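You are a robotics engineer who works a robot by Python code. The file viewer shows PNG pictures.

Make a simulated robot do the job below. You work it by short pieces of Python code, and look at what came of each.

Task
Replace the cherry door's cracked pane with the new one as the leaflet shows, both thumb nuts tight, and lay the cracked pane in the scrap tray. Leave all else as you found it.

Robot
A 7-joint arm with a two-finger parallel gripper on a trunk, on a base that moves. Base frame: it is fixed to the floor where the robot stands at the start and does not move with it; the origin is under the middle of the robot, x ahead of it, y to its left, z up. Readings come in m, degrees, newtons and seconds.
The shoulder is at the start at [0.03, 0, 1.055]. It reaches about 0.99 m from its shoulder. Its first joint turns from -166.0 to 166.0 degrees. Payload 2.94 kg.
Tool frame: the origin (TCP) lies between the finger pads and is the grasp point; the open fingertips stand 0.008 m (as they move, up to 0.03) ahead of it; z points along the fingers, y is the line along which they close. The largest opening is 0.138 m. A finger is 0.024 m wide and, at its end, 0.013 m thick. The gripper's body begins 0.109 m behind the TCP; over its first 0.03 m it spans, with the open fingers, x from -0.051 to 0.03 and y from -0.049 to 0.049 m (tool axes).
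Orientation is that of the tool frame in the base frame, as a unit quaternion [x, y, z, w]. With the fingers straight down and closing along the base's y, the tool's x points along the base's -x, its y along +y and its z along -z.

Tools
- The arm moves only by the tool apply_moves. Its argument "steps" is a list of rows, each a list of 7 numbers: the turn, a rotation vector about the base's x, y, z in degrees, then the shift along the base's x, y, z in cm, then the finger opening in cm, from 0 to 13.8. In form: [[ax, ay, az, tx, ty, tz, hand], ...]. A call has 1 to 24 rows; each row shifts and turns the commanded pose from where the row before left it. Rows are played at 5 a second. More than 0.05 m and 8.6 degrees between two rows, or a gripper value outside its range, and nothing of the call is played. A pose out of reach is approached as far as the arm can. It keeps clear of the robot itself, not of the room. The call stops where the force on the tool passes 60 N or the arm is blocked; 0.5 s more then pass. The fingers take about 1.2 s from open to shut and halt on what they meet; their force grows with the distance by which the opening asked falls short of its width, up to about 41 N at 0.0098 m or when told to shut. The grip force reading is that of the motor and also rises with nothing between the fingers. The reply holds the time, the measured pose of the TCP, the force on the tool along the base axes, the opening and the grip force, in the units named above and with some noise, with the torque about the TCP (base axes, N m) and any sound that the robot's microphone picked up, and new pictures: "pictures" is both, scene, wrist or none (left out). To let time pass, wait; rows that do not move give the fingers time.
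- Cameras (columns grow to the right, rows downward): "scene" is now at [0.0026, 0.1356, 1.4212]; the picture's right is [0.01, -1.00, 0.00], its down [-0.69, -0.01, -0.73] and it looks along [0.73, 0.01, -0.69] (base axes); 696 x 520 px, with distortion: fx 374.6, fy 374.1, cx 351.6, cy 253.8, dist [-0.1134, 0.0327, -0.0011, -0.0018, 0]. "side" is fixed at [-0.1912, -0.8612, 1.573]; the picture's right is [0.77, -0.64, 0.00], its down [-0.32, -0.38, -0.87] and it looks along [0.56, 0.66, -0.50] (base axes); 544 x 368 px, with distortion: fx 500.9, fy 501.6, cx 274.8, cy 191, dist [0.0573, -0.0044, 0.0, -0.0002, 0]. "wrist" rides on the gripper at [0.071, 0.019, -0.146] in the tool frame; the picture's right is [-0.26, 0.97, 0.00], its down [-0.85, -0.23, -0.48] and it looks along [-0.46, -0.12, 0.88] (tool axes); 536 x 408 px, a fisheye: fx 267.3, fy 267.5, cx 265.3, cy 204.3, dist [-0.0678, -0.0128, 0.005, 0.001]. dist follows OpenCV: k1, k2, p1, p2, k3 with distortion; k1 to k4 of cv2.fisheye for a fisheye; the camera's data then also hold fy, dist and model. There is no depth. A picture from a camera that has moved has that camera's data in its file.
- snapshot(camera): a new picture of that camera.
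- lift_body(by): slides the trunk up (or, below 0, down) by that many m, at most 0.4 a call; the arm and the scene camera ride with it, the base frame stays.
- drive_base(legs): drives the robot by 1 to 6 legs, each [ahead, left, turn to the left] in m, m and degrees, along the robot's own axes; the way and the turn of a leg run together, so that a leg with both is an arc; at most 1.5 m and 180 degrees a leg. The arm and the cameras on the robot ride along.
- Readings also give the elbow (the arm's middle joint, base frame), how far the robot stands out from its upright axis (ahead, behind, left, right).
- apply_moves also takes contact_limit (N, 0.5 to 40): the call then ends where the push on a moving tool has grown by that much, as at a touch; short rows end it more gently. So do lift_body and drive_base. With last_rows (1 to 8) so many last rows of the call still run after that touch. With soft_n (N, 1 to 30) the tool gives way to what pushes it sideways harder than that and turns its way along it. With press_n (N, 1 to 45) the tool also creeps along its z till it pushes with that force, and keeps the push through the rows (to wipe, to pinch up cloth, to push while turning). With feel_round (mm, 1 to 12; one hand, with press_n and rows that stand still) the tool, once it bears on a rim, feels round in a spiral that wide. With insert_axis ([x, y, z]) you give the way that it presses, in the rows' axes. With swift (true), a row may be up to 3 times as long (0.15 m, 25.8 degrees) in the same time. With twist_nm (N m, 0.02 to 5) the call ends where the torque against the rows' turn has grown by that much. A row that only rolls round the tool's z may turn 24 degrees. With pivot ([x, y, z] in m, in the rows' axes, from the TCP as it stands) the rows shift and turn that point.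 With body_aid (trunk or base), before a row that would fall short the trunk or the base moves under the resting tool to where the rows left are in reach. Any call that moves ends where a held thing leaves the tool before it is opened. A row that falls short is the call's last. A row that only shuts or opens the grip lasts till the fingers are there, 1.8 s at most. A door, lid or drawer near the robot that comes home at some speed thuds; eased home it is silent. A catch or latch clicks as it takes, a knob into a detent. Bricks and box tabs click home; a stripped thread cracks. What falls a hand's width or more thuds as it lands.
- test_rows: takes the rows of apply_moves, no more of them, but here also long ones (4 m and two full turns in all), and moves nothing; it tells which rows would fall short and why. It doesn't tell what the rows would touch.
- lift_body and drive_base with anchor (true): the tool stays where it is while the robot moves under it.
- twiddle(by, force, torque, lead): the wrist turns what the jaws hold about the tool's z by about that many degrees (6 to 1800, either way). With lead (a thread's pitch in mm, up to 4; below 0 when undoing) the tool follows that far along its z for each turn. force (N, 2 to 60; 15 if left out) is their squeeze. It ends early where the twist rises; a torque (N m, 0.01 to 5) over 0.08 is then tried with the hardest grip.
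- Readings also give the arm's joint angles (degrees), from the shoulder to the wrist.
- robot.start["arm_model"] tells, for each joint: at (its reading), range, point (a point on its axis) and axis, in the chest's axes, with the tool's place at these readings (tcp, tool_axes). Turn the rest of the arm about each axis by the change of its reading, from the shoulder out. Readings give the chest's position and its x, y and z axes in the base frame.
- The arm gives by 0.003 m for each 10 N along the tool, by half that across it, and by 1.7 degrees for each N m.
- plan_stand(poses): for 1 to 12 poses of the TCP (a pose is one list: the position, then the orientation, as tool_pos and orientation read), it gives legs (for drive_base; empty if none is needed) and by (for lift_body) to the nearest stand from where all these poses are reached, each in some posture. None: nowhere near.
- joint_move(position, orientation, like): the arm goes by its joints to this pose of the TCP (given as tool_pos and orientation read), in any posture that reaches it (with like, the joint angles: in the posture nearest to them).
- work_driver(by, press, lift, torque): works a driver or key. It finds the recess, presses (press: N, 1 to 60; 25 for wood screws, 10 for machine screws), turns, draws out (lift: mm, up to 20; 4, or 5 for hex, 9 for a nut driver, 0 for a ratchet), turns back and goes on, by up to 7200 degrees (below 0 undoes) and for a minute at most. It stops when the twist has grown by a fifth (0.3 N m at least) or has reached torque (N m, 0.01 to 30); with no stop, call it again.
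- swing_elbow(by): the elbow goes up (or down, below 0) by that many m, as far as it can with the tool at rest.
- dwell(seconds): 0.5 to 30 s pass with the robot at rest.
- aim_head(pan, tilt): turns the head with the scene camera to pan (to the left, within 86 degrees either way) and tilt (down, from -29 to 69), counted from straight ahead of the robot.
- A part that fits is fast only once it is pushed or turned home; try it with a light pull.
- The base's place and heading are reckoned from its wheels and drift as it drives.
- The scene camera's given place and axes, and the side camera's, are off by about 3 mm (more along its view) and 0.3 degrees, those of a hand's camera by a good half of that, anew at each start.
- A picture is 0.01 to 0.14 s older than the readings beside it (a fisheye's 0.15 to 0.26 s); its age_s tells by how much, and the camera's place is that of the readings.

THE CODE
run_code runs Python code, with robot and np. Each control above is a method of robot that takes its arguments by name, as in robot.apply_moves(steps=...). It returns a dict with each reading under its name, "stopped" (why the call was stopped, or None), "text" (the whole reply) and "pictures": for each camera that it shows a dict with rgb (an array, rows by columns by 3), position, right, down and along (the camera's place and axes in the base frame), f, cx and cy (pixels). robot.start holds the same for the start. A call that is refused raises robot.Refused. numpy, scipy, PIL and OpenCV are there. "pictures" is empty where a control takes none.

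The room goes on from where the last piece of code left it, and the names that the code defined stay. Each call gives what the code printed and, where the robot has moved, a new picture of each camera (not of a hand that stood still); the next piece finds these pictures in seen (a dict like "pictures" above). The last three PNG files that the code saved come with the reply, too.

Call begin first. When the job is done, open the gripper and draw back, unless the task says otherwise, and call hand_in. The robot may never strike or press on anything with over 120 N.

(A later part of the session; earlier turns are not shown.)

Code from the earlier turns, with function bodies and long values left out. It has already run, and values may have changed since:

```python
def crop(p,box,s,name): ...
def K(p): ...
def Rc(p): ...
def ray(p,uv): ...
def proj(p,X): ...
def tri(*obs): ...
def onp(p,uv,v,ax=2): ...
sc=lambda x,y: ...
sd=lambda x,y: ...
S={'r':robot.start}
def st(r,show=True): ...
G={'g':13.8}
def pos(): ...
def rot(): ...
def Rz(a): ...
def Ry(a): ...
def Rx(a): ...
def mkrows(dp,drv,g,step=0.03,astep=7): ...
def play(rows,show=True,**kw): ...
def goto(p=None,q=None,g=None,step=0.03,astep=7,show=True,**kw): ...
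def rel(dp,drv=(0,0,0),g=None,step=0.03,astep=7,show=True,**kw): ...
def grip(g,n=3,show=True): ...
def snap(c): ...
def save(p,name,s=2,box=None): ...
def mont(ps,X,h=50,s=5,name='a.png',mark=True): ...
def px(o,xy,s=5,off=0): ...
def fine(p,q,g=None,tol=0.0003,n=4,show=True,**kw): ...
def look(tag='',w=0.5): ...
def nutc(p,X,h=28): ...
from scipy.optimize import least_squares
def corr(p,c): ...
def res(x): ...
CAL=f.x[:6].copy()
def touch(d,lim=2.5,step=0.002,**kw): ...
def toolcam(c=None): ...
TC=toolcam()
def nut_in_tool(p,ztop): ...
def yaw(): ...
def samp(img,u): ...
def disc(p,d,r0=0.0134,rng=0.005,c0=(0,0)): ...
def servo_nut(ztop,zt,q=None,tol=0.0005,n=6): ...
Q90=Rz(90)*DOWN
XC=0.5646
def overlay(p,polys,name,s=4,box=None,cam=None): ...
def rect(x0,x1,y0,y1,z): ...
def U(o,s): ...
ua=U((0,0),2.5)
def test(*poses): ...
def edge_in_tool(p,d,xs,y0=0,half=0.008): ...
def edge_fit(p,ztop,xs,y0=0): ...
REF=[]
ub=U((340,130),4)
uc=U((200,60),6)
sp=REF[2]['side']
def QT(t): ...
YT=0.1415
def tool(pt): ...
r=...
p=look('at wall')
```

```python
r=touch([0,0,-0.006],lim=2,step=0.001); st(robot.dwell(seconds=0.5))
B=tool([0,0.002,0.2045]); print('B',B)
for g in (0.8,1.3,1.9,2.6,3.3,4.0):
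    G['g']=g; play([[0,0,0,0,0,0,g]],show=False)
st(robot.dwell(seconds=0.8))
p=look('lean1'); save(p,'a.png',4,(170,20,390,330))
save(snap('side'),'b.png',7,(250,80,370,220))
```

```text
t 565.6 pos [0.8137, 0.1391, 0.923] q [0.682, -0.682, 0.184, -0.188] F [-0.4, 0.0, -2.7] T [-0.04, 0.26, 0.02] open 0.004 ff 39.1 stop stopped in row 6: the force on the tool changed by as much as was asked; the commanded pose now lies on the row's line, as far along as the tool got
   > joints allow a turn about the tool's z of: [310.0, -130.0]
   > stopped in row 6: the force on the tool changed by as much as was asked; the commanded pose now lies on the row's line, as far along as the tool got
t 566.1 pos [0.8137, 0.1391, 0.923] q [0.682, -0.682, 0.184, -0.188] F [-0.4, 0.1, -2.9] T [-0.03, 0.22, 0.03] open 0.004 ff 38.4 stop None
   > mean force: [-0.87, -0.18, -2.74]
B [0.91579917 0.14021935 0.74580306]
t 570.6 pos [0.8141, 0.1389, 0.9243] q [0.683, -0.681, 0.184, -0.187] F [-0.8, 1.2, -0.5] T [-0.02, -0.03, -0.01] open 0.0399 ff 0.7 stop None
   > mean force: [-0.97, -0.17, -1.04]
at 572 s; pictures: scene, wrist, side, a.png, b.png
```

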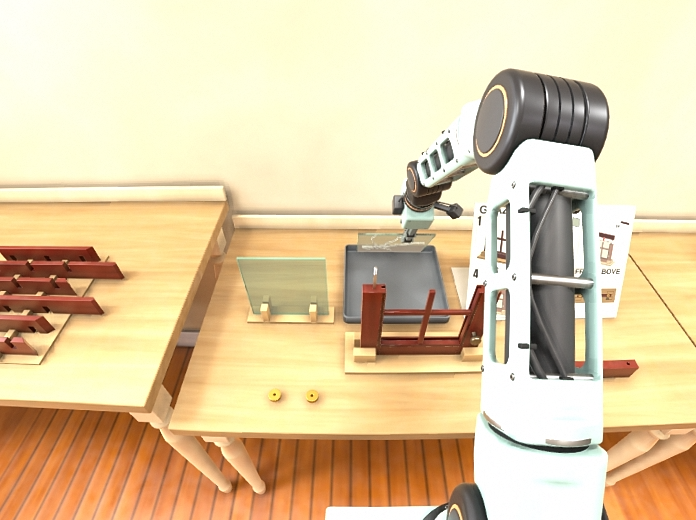

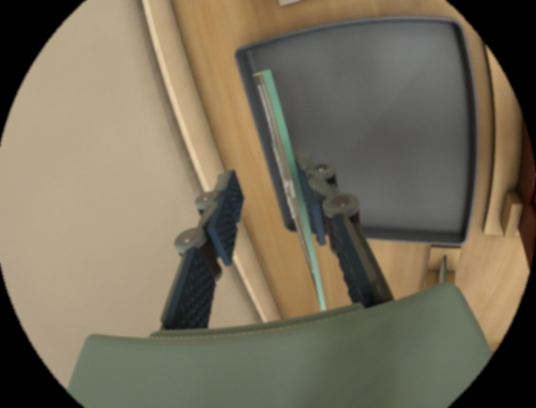

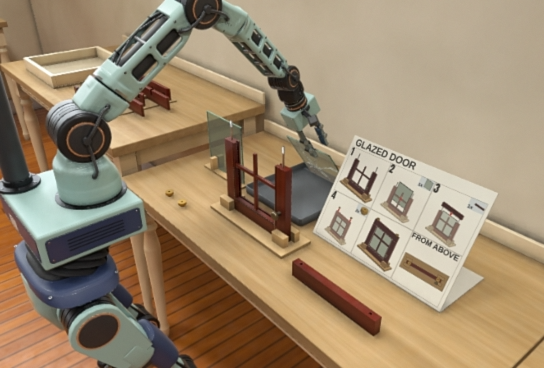

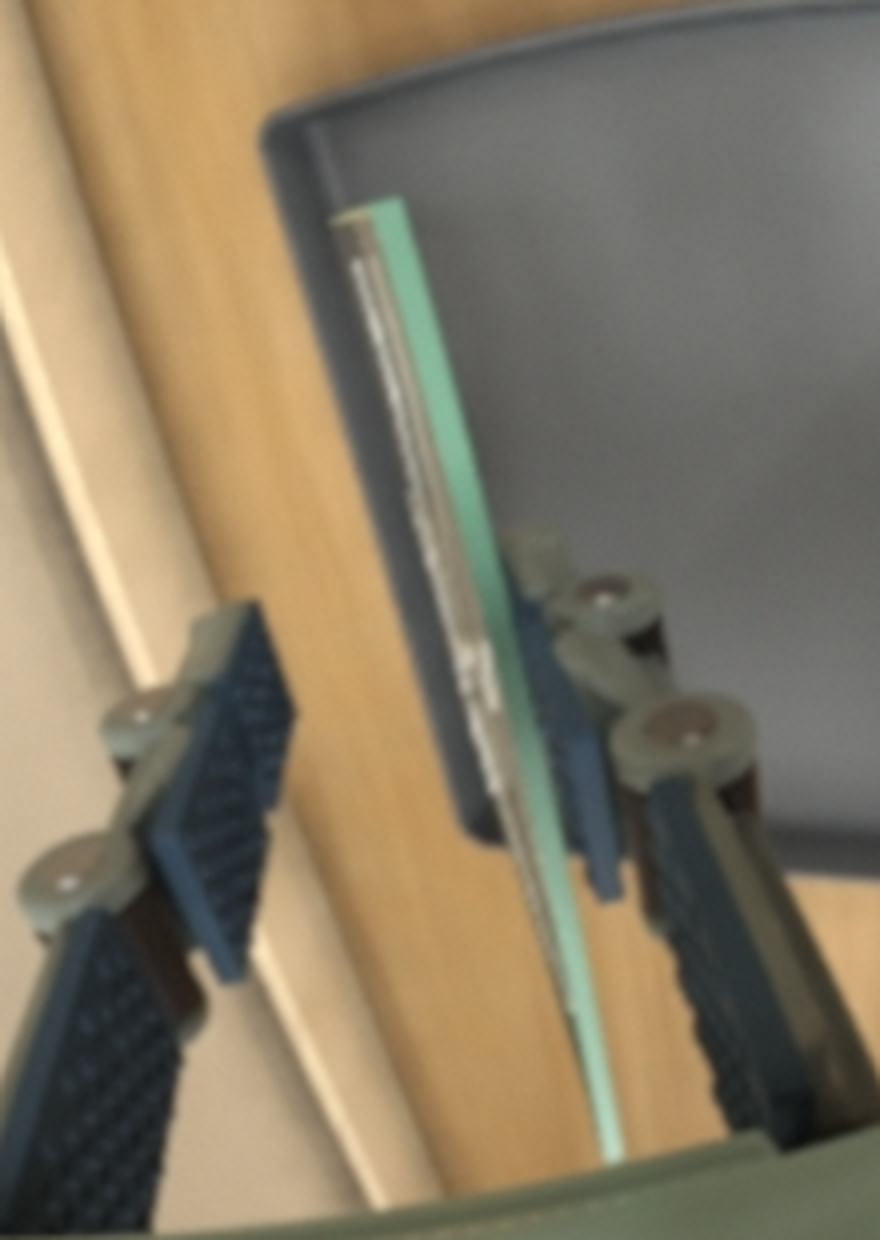

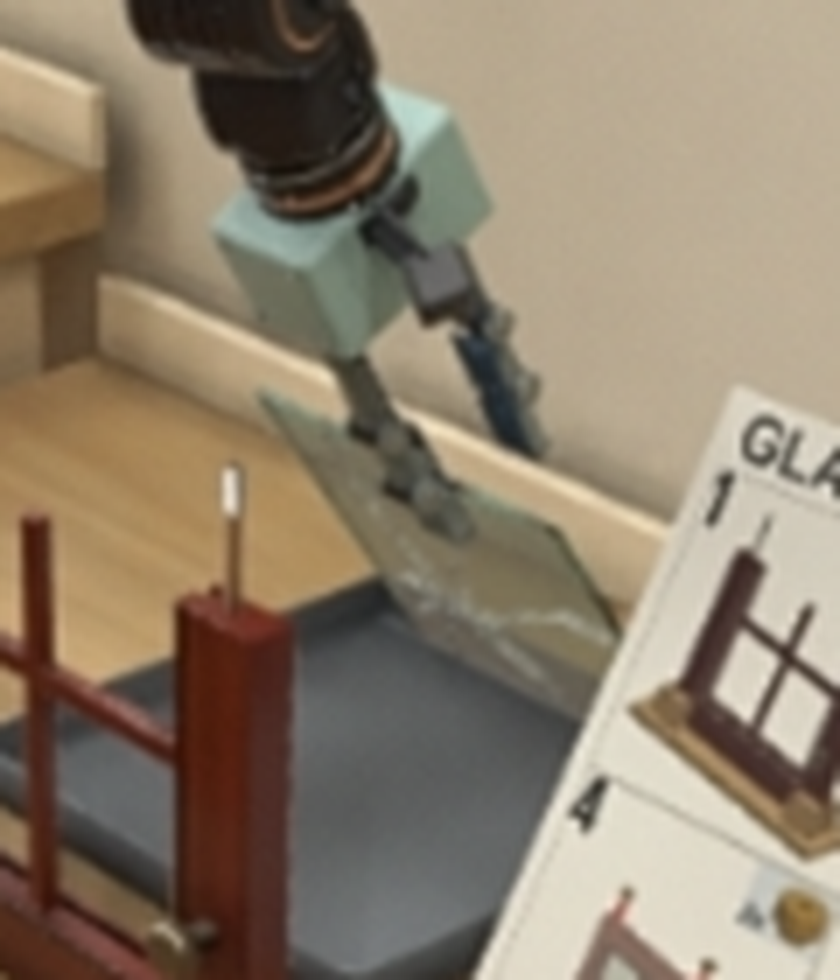

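```python
B=np.array([0.9160,0.1395,0.7450]); L=0.204
def ext(w): return float(np.interp(w,[0,0.005,0.02,0.04,0.06,0.08,0.10,0.12,0.138],[0.026,0.0266,0.029,0.0298,0.029,0.0257,0.021,0.0155,0.008]))
def arcpose(th,t,w,d):
    C=B+L*np.array([-np.cos(np.radians(th)),0,np.sin(np.radians(th))])
    return C-QT(t).apply([0,w/2,ext(w)-d])
def solve_state(t,w):
    f=least_squares(lambda x:(arcpose(x[0],t,w,x[1])-pos())[[0,2]]*1000,[50,0.02]); return f.x
def tilt(): z=rot().apply([0,0,1]); return np.degrees(np.arctan2(z[0],-z[2]))
th0,d0=solve_state(tilt(),0.04); print(th0,d0,tilt())
def arc(a,b,n,**kw):
    S_=np.linspace(a,b,n+1); rows=[]
    for s0,s1_ in zip(S_[:-1],S_[1:]):
        dp=arcpose(*s1_)-arcpose(*s0); rows.append([0,-(s1_[1]-s0[1]),0,*(dp*100),s1_[2]*100])
    G['g']=b[2]*100
    return play(rows,**kw)
A0=[th0,tilt(),0.04,d0]; A1=[33,28,0.085,0.025]
arc(A0,A1,14); st(robot.dwell(seconds=0.6)); print(solve_state(tilt(),0.085),tilt(),S['r']['joint angles'],S['r']['elbow'])
p=look('lean2'); save(p,'a.png',2.5)
save(snap('side'),'b.png',6,(210,70,370,230))
```

```text
54.77565273688063 0.02687483072289964 30.431803560594183
t 574.8 pos [0.7815, 0.141, 0.8744] q [0.687, -0.684, 0.17, -0.174] F [-0.8, 0.4, -0.7] T [-0.02, 0.0, 0.06] open 0.0853 ff 0.9 stop None
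   > joints allow a turn about the tool's z of: [320.0, -140.0]
t 575.4 pos [0.7817, 0.141, 0.8749] q [0.687, -0.685, 0.169, -0.174] F [-2.3, 0.3, 0.1] T [-0.01, 0.0, 0.01] open 0.0853 ff 1.1 stop None
   > mean force: [-1.82, 0.21, -0.92]
[3.26157352e+01 2.45887937e-02] 28.072264493977496 [4.9, 48.6, 6.4, 93.8, -20.7, 10.3, -72.6] [0.4124, 0.1211, 1.3684]
at 576 s; pictures: scene, wrist, side, a.png, b.png
```

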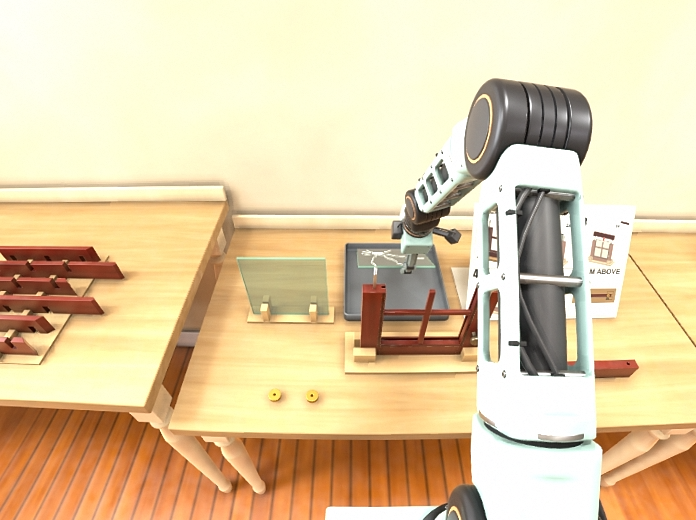

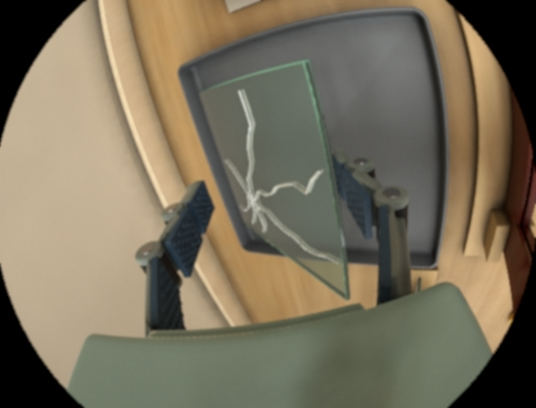

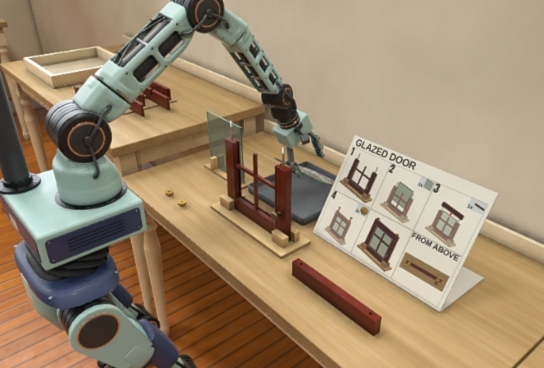

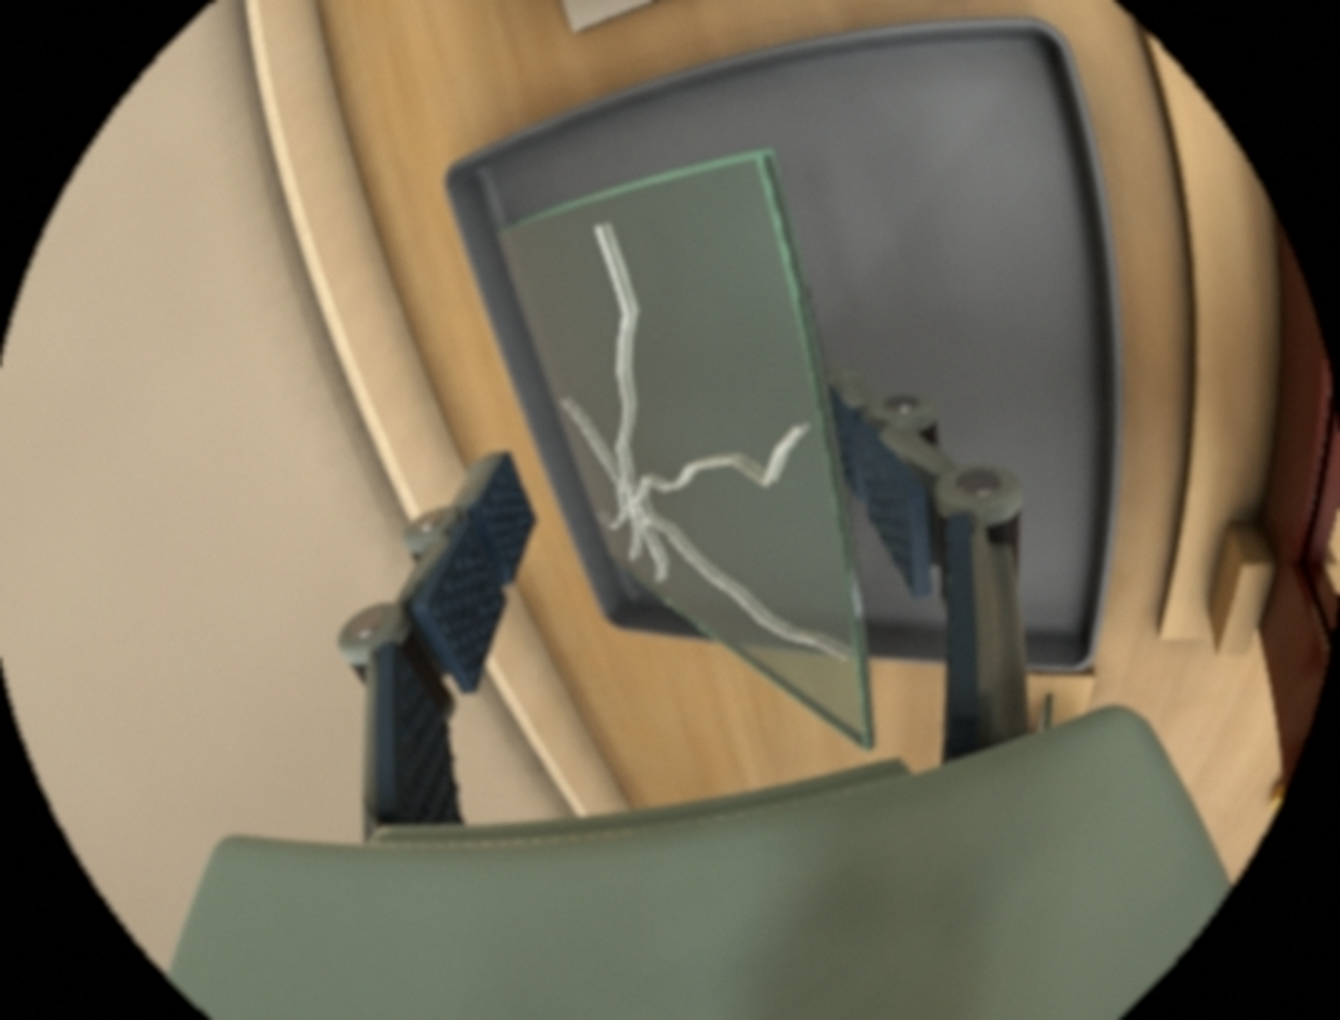

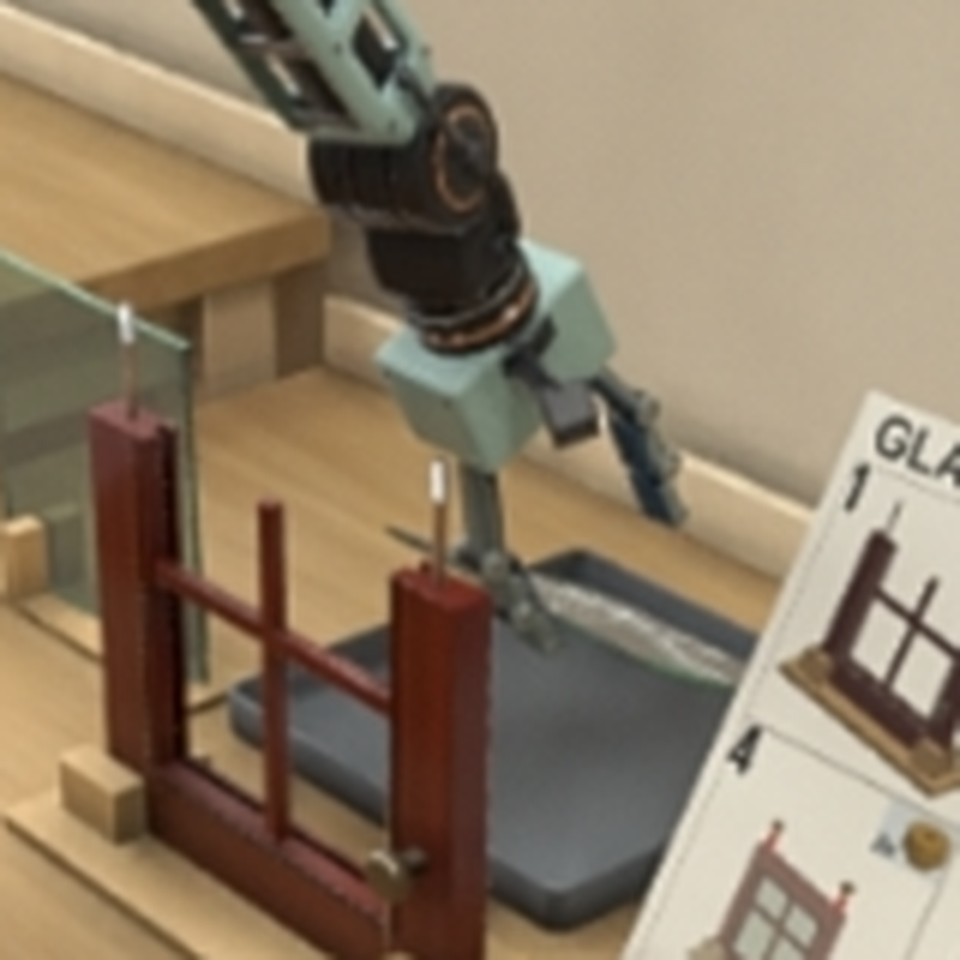

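```python
def panefit(p,uvs,th0):
    c=corr(p,CAL)
    def pts(x):
        bx,by,th=x; b=np.array([bx,by,0.745]); e=L*np.array([-np.cos(np.radians(th)),0,np.sin(np.radians(th))]); y=np.array([0,0.0975,0])
        return np.array([b+e-y,b+e+y,b-y,b+y])
    f=least_squares(lambda x:(proj(c,pts(x))-uvs).ravel(),[0.92,0.164,th0],x_scale=[0.001,0.001,1]); print('fit',f.x.round(4),f.fun.round(1))
    C=pts(f.x)[:2].mean(0); Ct=p['q'].inv().apply(C-p['tcp']); print('edge in tool',Ct.round(4)); return f.x
x=panefit(p,np.array([ua(772,150),ua(873,747),ua(504,231),ua(630,583)]),33)
c=corr(p,CAL); print('rim near',onp(c,ua(1117,400),0.765),'rim far',onp(c,ua(527,420),0.765))
for i in range(3): r=robot.dwell(seconds=1.0); print(r['text'].split('mean force')[1][:30])
q=look('lean2b'); print(np.abs(q['rgb'].astype(float)-p['rgb']).mean())
save(q,'a.png',2.5)
```

```text
fit [ 0.9192  0.1666 30.8825] [  1.6   3.1  -0.    2.    1.3  -1.   -4.2 -10.1]
edge in tool [-0.0256  0.045   0.0046]
rim near [0.6576 0.1649 0.765 ] rim far [0.9296 0.1654 0.765 ]
: [-1.66, 0.05, -1.07]
torque:
: [-1.45, 0.07, -0.96]
torque:
: [-1.41, 0.0, -1.0]
torque: [
2.527474453711833
at 580 s; pictures: scene, wrist, side, a.png
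```

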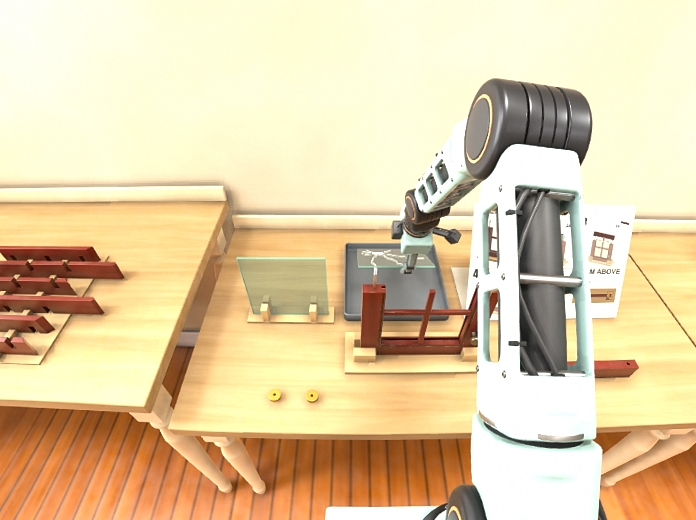

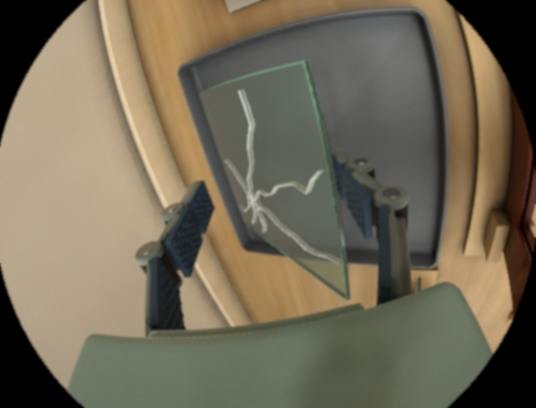

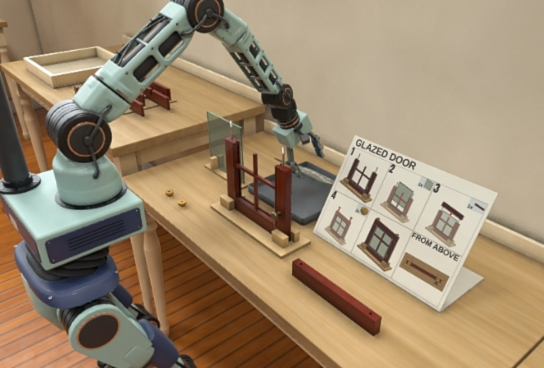

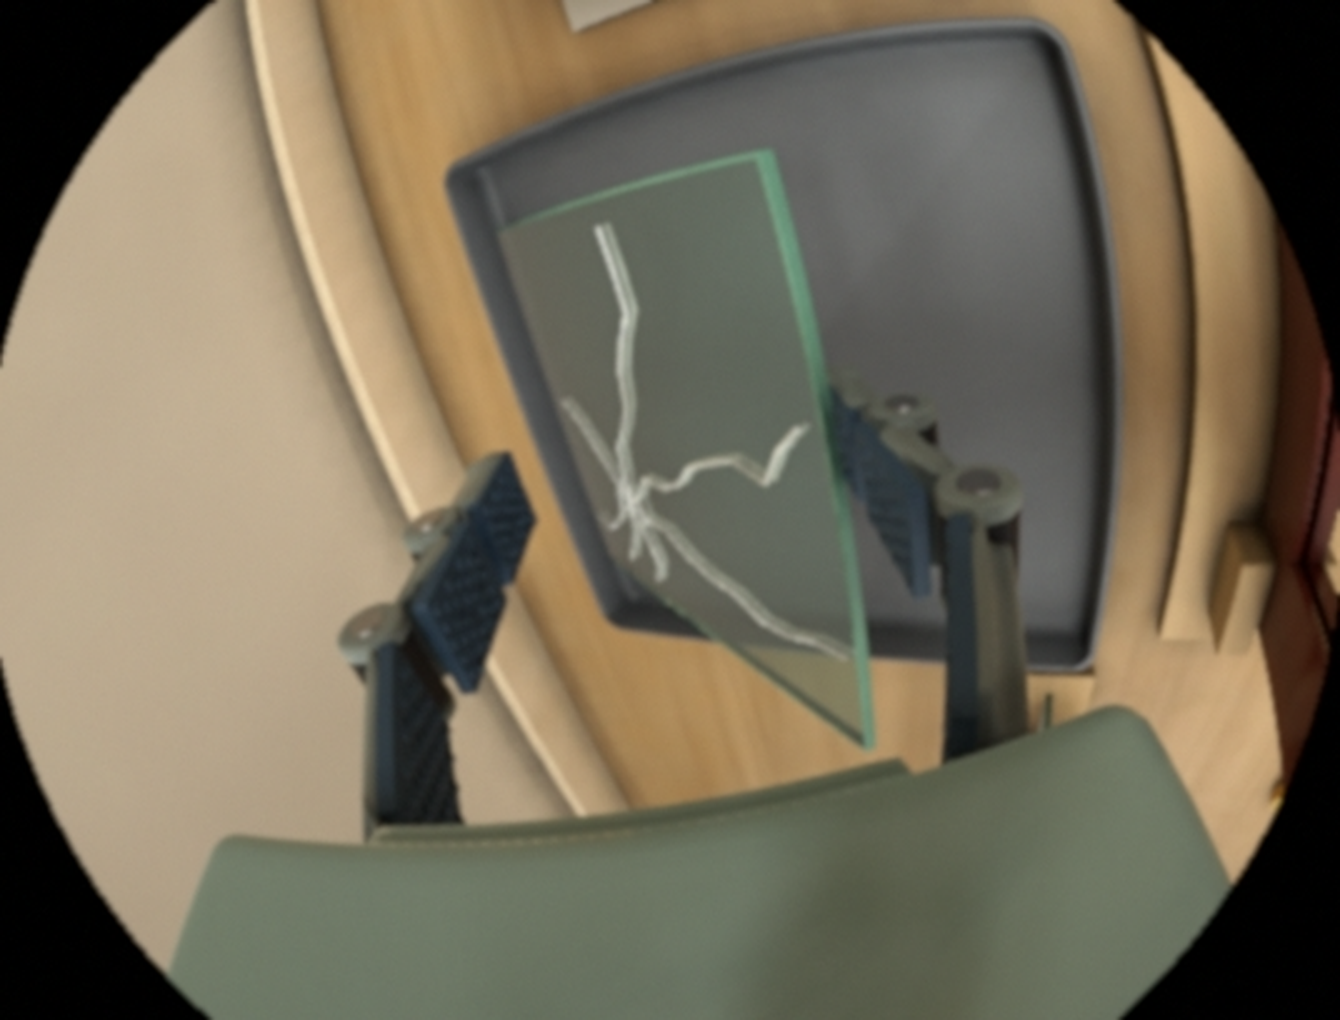

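```python
W_=0.195
def edgefit3(p,uR,uL):
    g=lambda x:np.array([[x[0]+W_/2,x[1]+x[3]*W_/2,x[2]],[x[0]-W_/2,x[1]-x[3]*W_/2,x[2]]])
    f=least_squares(lambda x:(proj(TC,g(x))-[uR,uL]).ravel(),[-0.024,0.04,0,0],x_scale=0.001); print('edge in tool',f.x.round(4)); return f.x
edgefit3(q,ua(773,150),ua(875,747))
B=np.array([0.9255,0.1395,0.7450]); print(solve_state(tilt(),0.0853))
c=corr(q,CAL); print('bottom R',onp(c,ua(502,230),0.748))
sp=snap('side'); sn=snap('scene')
save(sn,'b.png',10,(340,225,460,295)); save(sp,'c.png',12,(260,135,340,195))
overlay(q,[[[0.012,0.0426,z],] for z in (0.0245,0.0145,0.0045,-0.0055)]+[[[-0.012,0.0426,z],] for z in (0.0245,0.0145,0.0045,-0.0055)],'a.png',14,(310,135,380,215),TC);
```

```text
edge in tool [-0.0247  0.0437  0.0057 -0.0013]
[2.98126829e+01 1.50391415e-02]
bottom R [0.92   0.0689 0.748 ]
at 580 s; pictures: b.png, c.png, a.png
```

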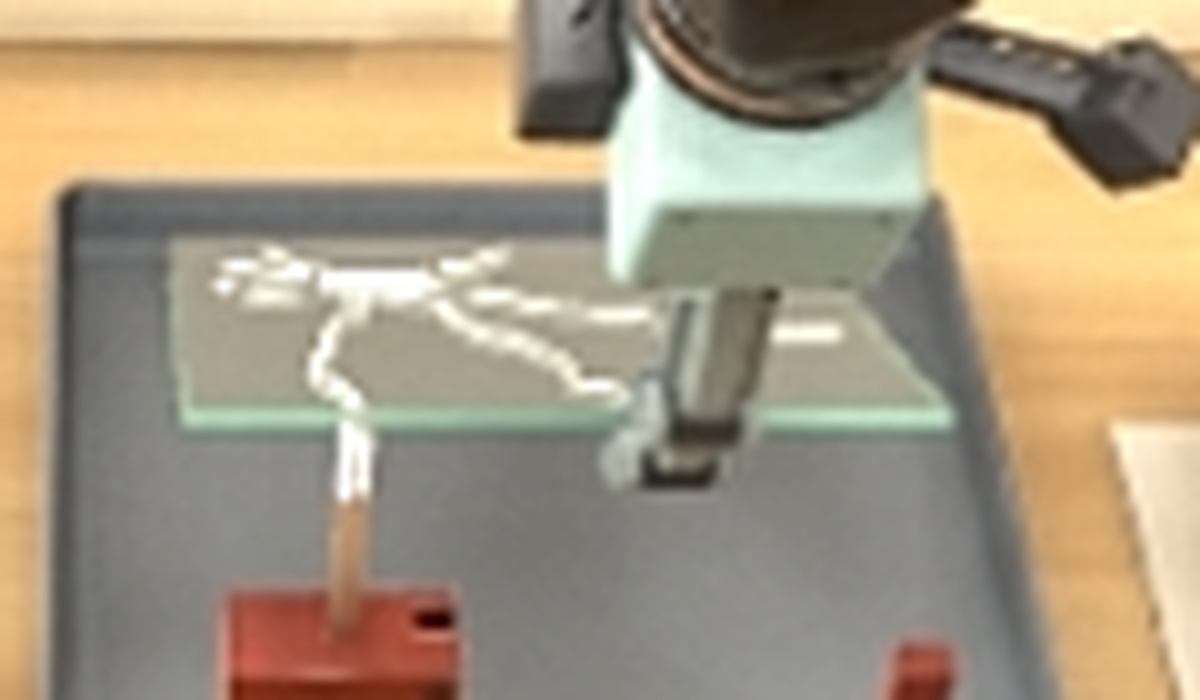

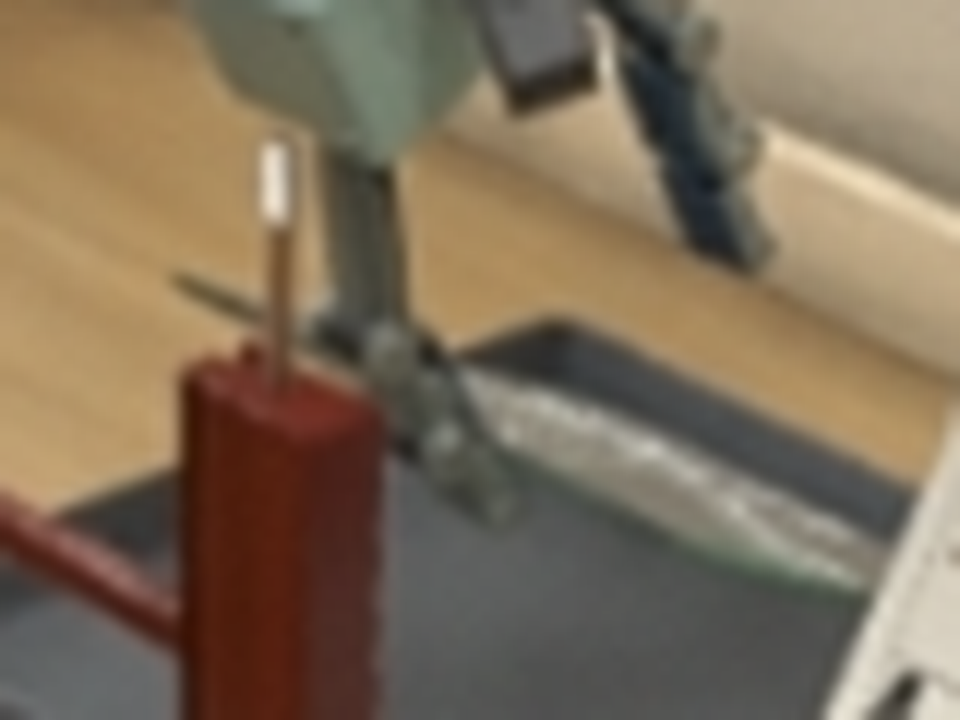

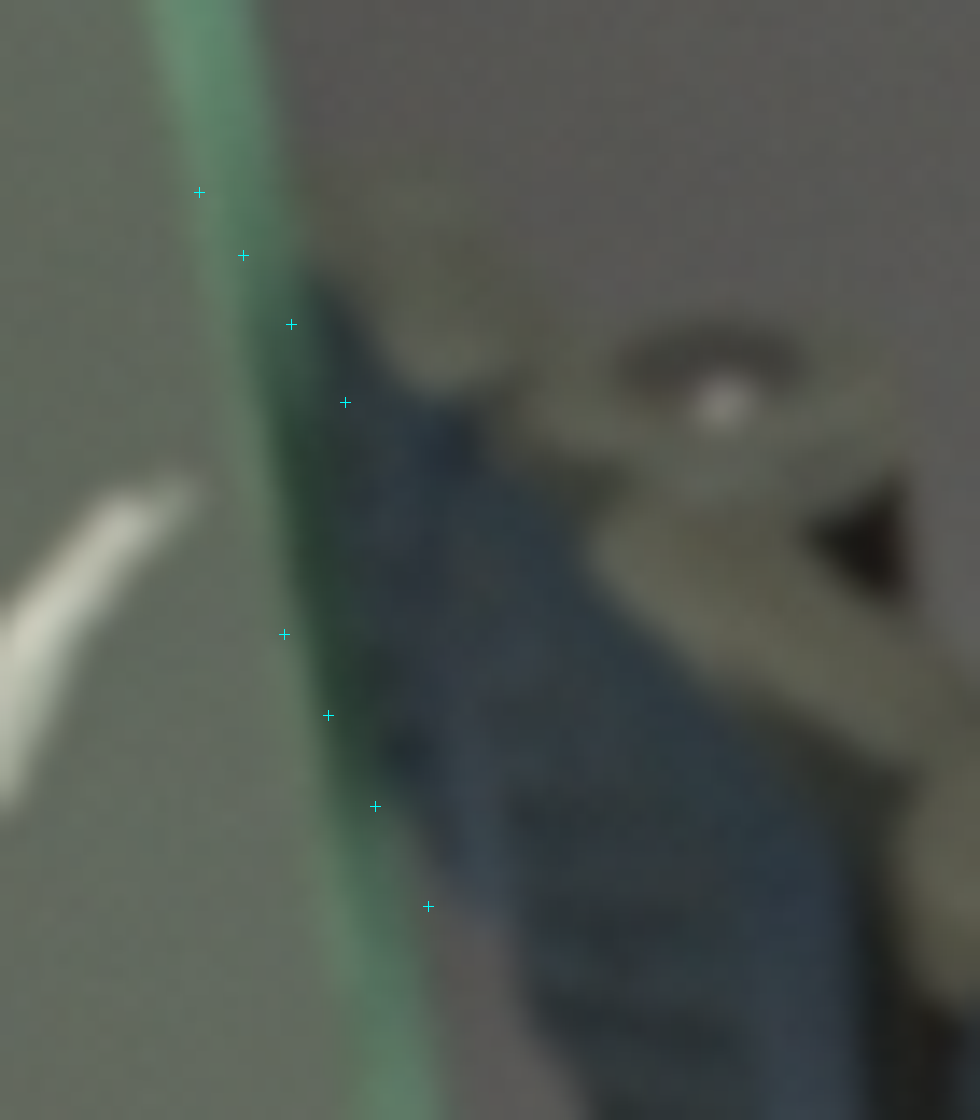

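```python
B=np.array([0.921,0.1395,0.7450]); th0,d0=solve_state(tilt(),0.085); print(th0,d0)
arc([th0,tilt(),0.085,d0],[18,27,0.085,d0-0.001],14); st(robot.dwell(seconds=0.6)); print(solve_state(tilt(),0.085),tilt(),S['r']['joint angles'],S['r']['elbow'])
p=look('lean3'); save(p,'a.png',2.5)
overlay(p,[[[0.012,0.0426,z],] for z in (0.0245,0.0145,0.0045,-0.0055)]+[[[-0.012,0.0426,z],] for z in (0.0245,0.0145,0.0045,-0.0055)],'c.png',10,(310,135,380,215),TC);
save(snap('side'),'b.png',6,(210,70,370,230))
```

```text
31.16913307164329 0.019746132818701568
t 583.6 pos [0.7603, 0.141, 0.8321] q [0.69, -0.687, 0.161, -0.164] F [-0.5, 0.1, -2.3] T [-0.02, 0.0, 0.02] open 0.0853 ff 0.5 stop None
   > joints allow a turn about the tool's z of: [330.0, -150.0]
t 584.2 pos [0.7603, 0.141, 0.8323] q [0.69, -0.687, 0.161, -0.164] F [-1.9, -0.1, -1.3] T [0.01, -0.02, 0.01] open 0.0853 ff 0.7 stop None
   > mean force: [-0.84, 0.21, -1.62]
[1.72534202e+01 1.58147717e-02] 26.55941893453669 [3.2, 51.6, 3.9, 96.2, -21.1, 5.9, -71.3] [0.4218, 0.1268, 1.3554]
at 585 s; pictures: scene, wrist, side, a.png, c.png, b.png
```

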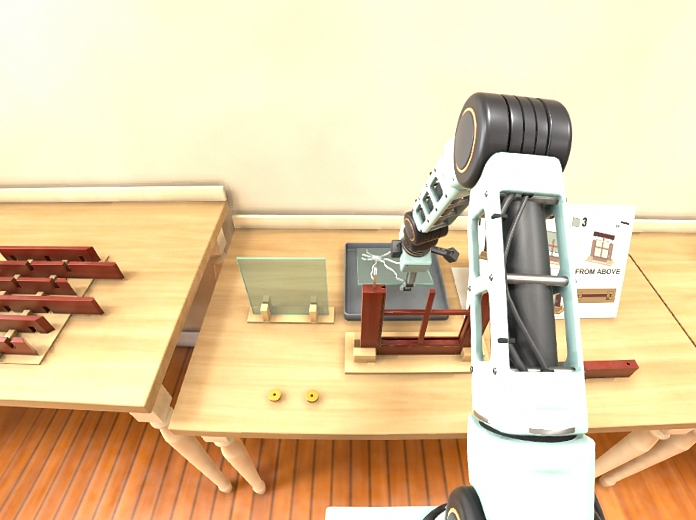

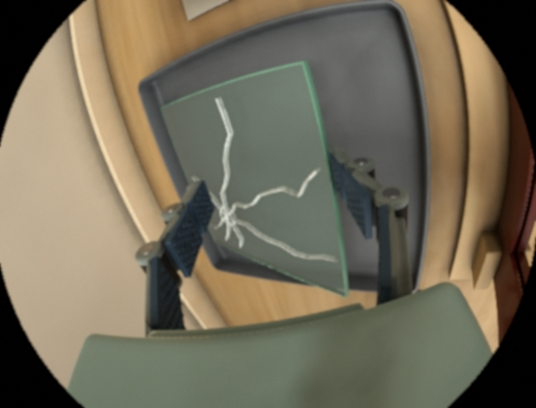

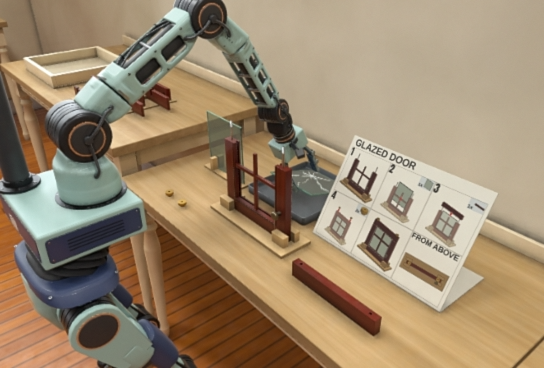

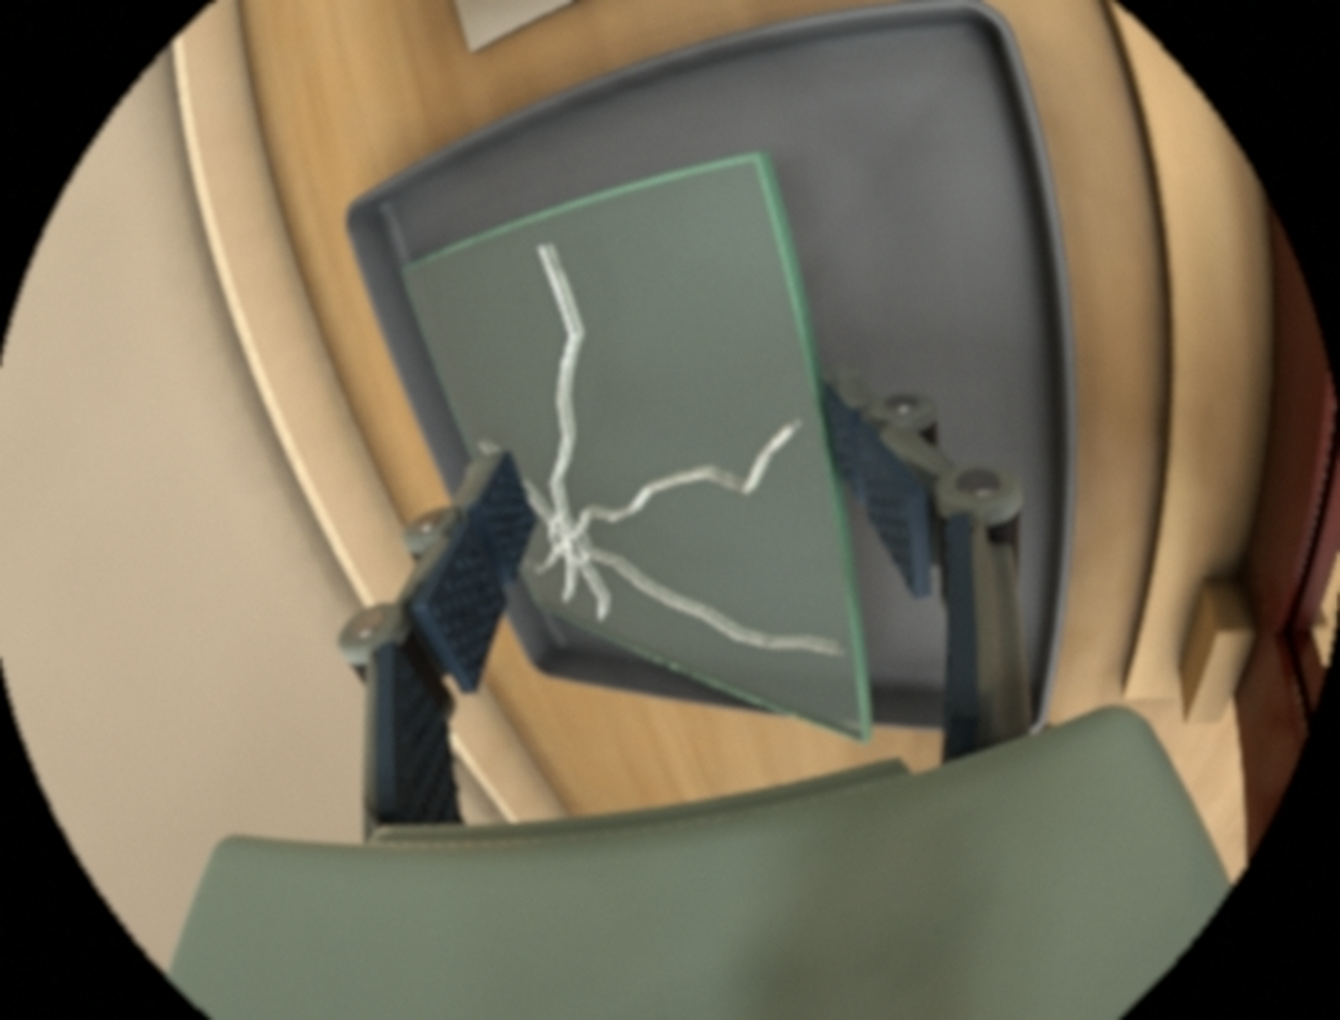

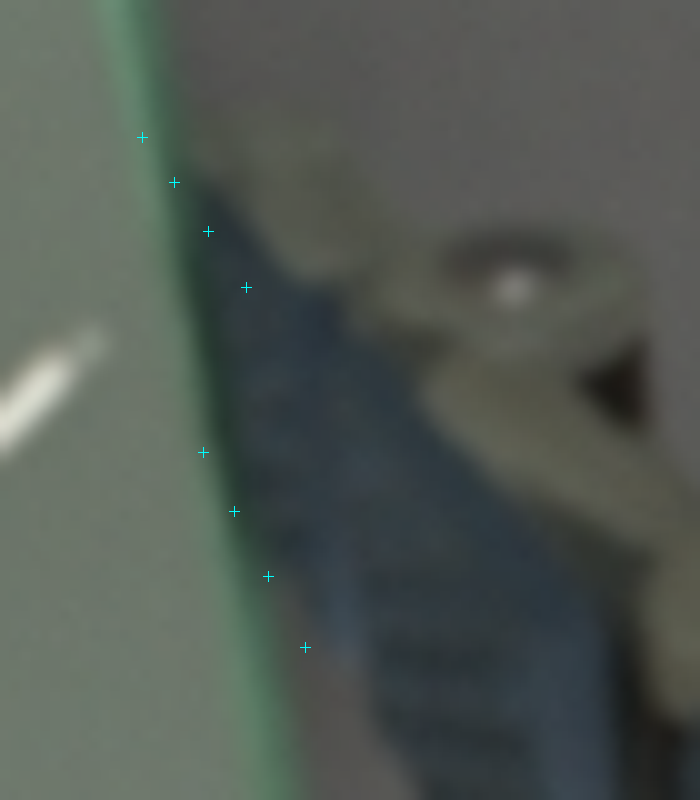

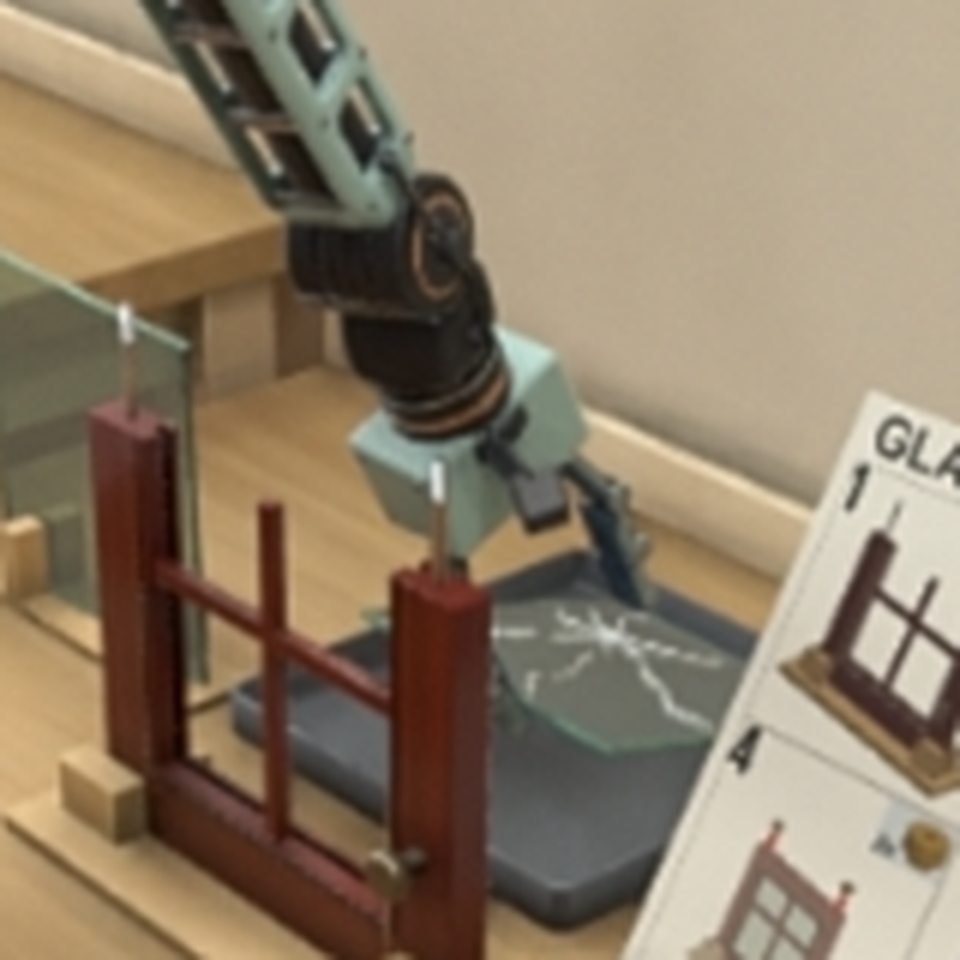

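```python
th0,d0=solve_state(tilt(),0.085)
arc([th0,tilt(),0.085,d0],[5.8,23.5,0.085,d0+0.001],16,contact_limit=3.5); st(robot.dwell(seconds=0.6)); print(solve_state(tilt(),0.085),tilt(),S['r']['joint angles'],S['r']['elbow'])
print('outer tip corner',tool([0,0.0426+0.013,0.0245]))
p=look('lean4'); save(p,'a.png',2.5)
overlay(p,[[[0.012,0.0426,z],] for z in (0.0245,0.0145,0.0045,-0.0055)]+[[[-0.012,0.0426,z],] for z in (0.0245,0.0145,0.0045,-0.0055)],'c.png',10,(310,135,380,215),TC);
save(snap('side'),'b.png',6,(210,70,370,230))
```

```text
t 588.8 pos [0.7566, 0.1386, 0.7883] q [0.692, -0.692, 0.146, -0.145] F [-1.7, 0.8, -2.5] T [0.03, 0.0, 0.0] open 0.0847 ff 0.8 stop None
   > joints allow a turn about the tool's z of: [320.0, -140.0]
t 589.4 pos [0.7565, 0.1386, 0.7883] q [0.692, -0.692, 0.146, -0.145] F [0.3, 0.4, -0.2] T [0.02, -0.01, 0.01] open 0.0847 ff 0.1 stop None
   > mean force: [-0.75, 0.62, -0.77]
[6.8287498 0.0224181] 23.748116366509493 [2.9, 57.1, 3.7, 92.8, -21.3, 6.9, -70.9] [0.4403, 0.1286, 1.3204]
outer tip corner [0.71547449 0.13854992 0.74348354]
at 590 s; pictures: scene, wrist, side, a.png, c.png, b.png
```

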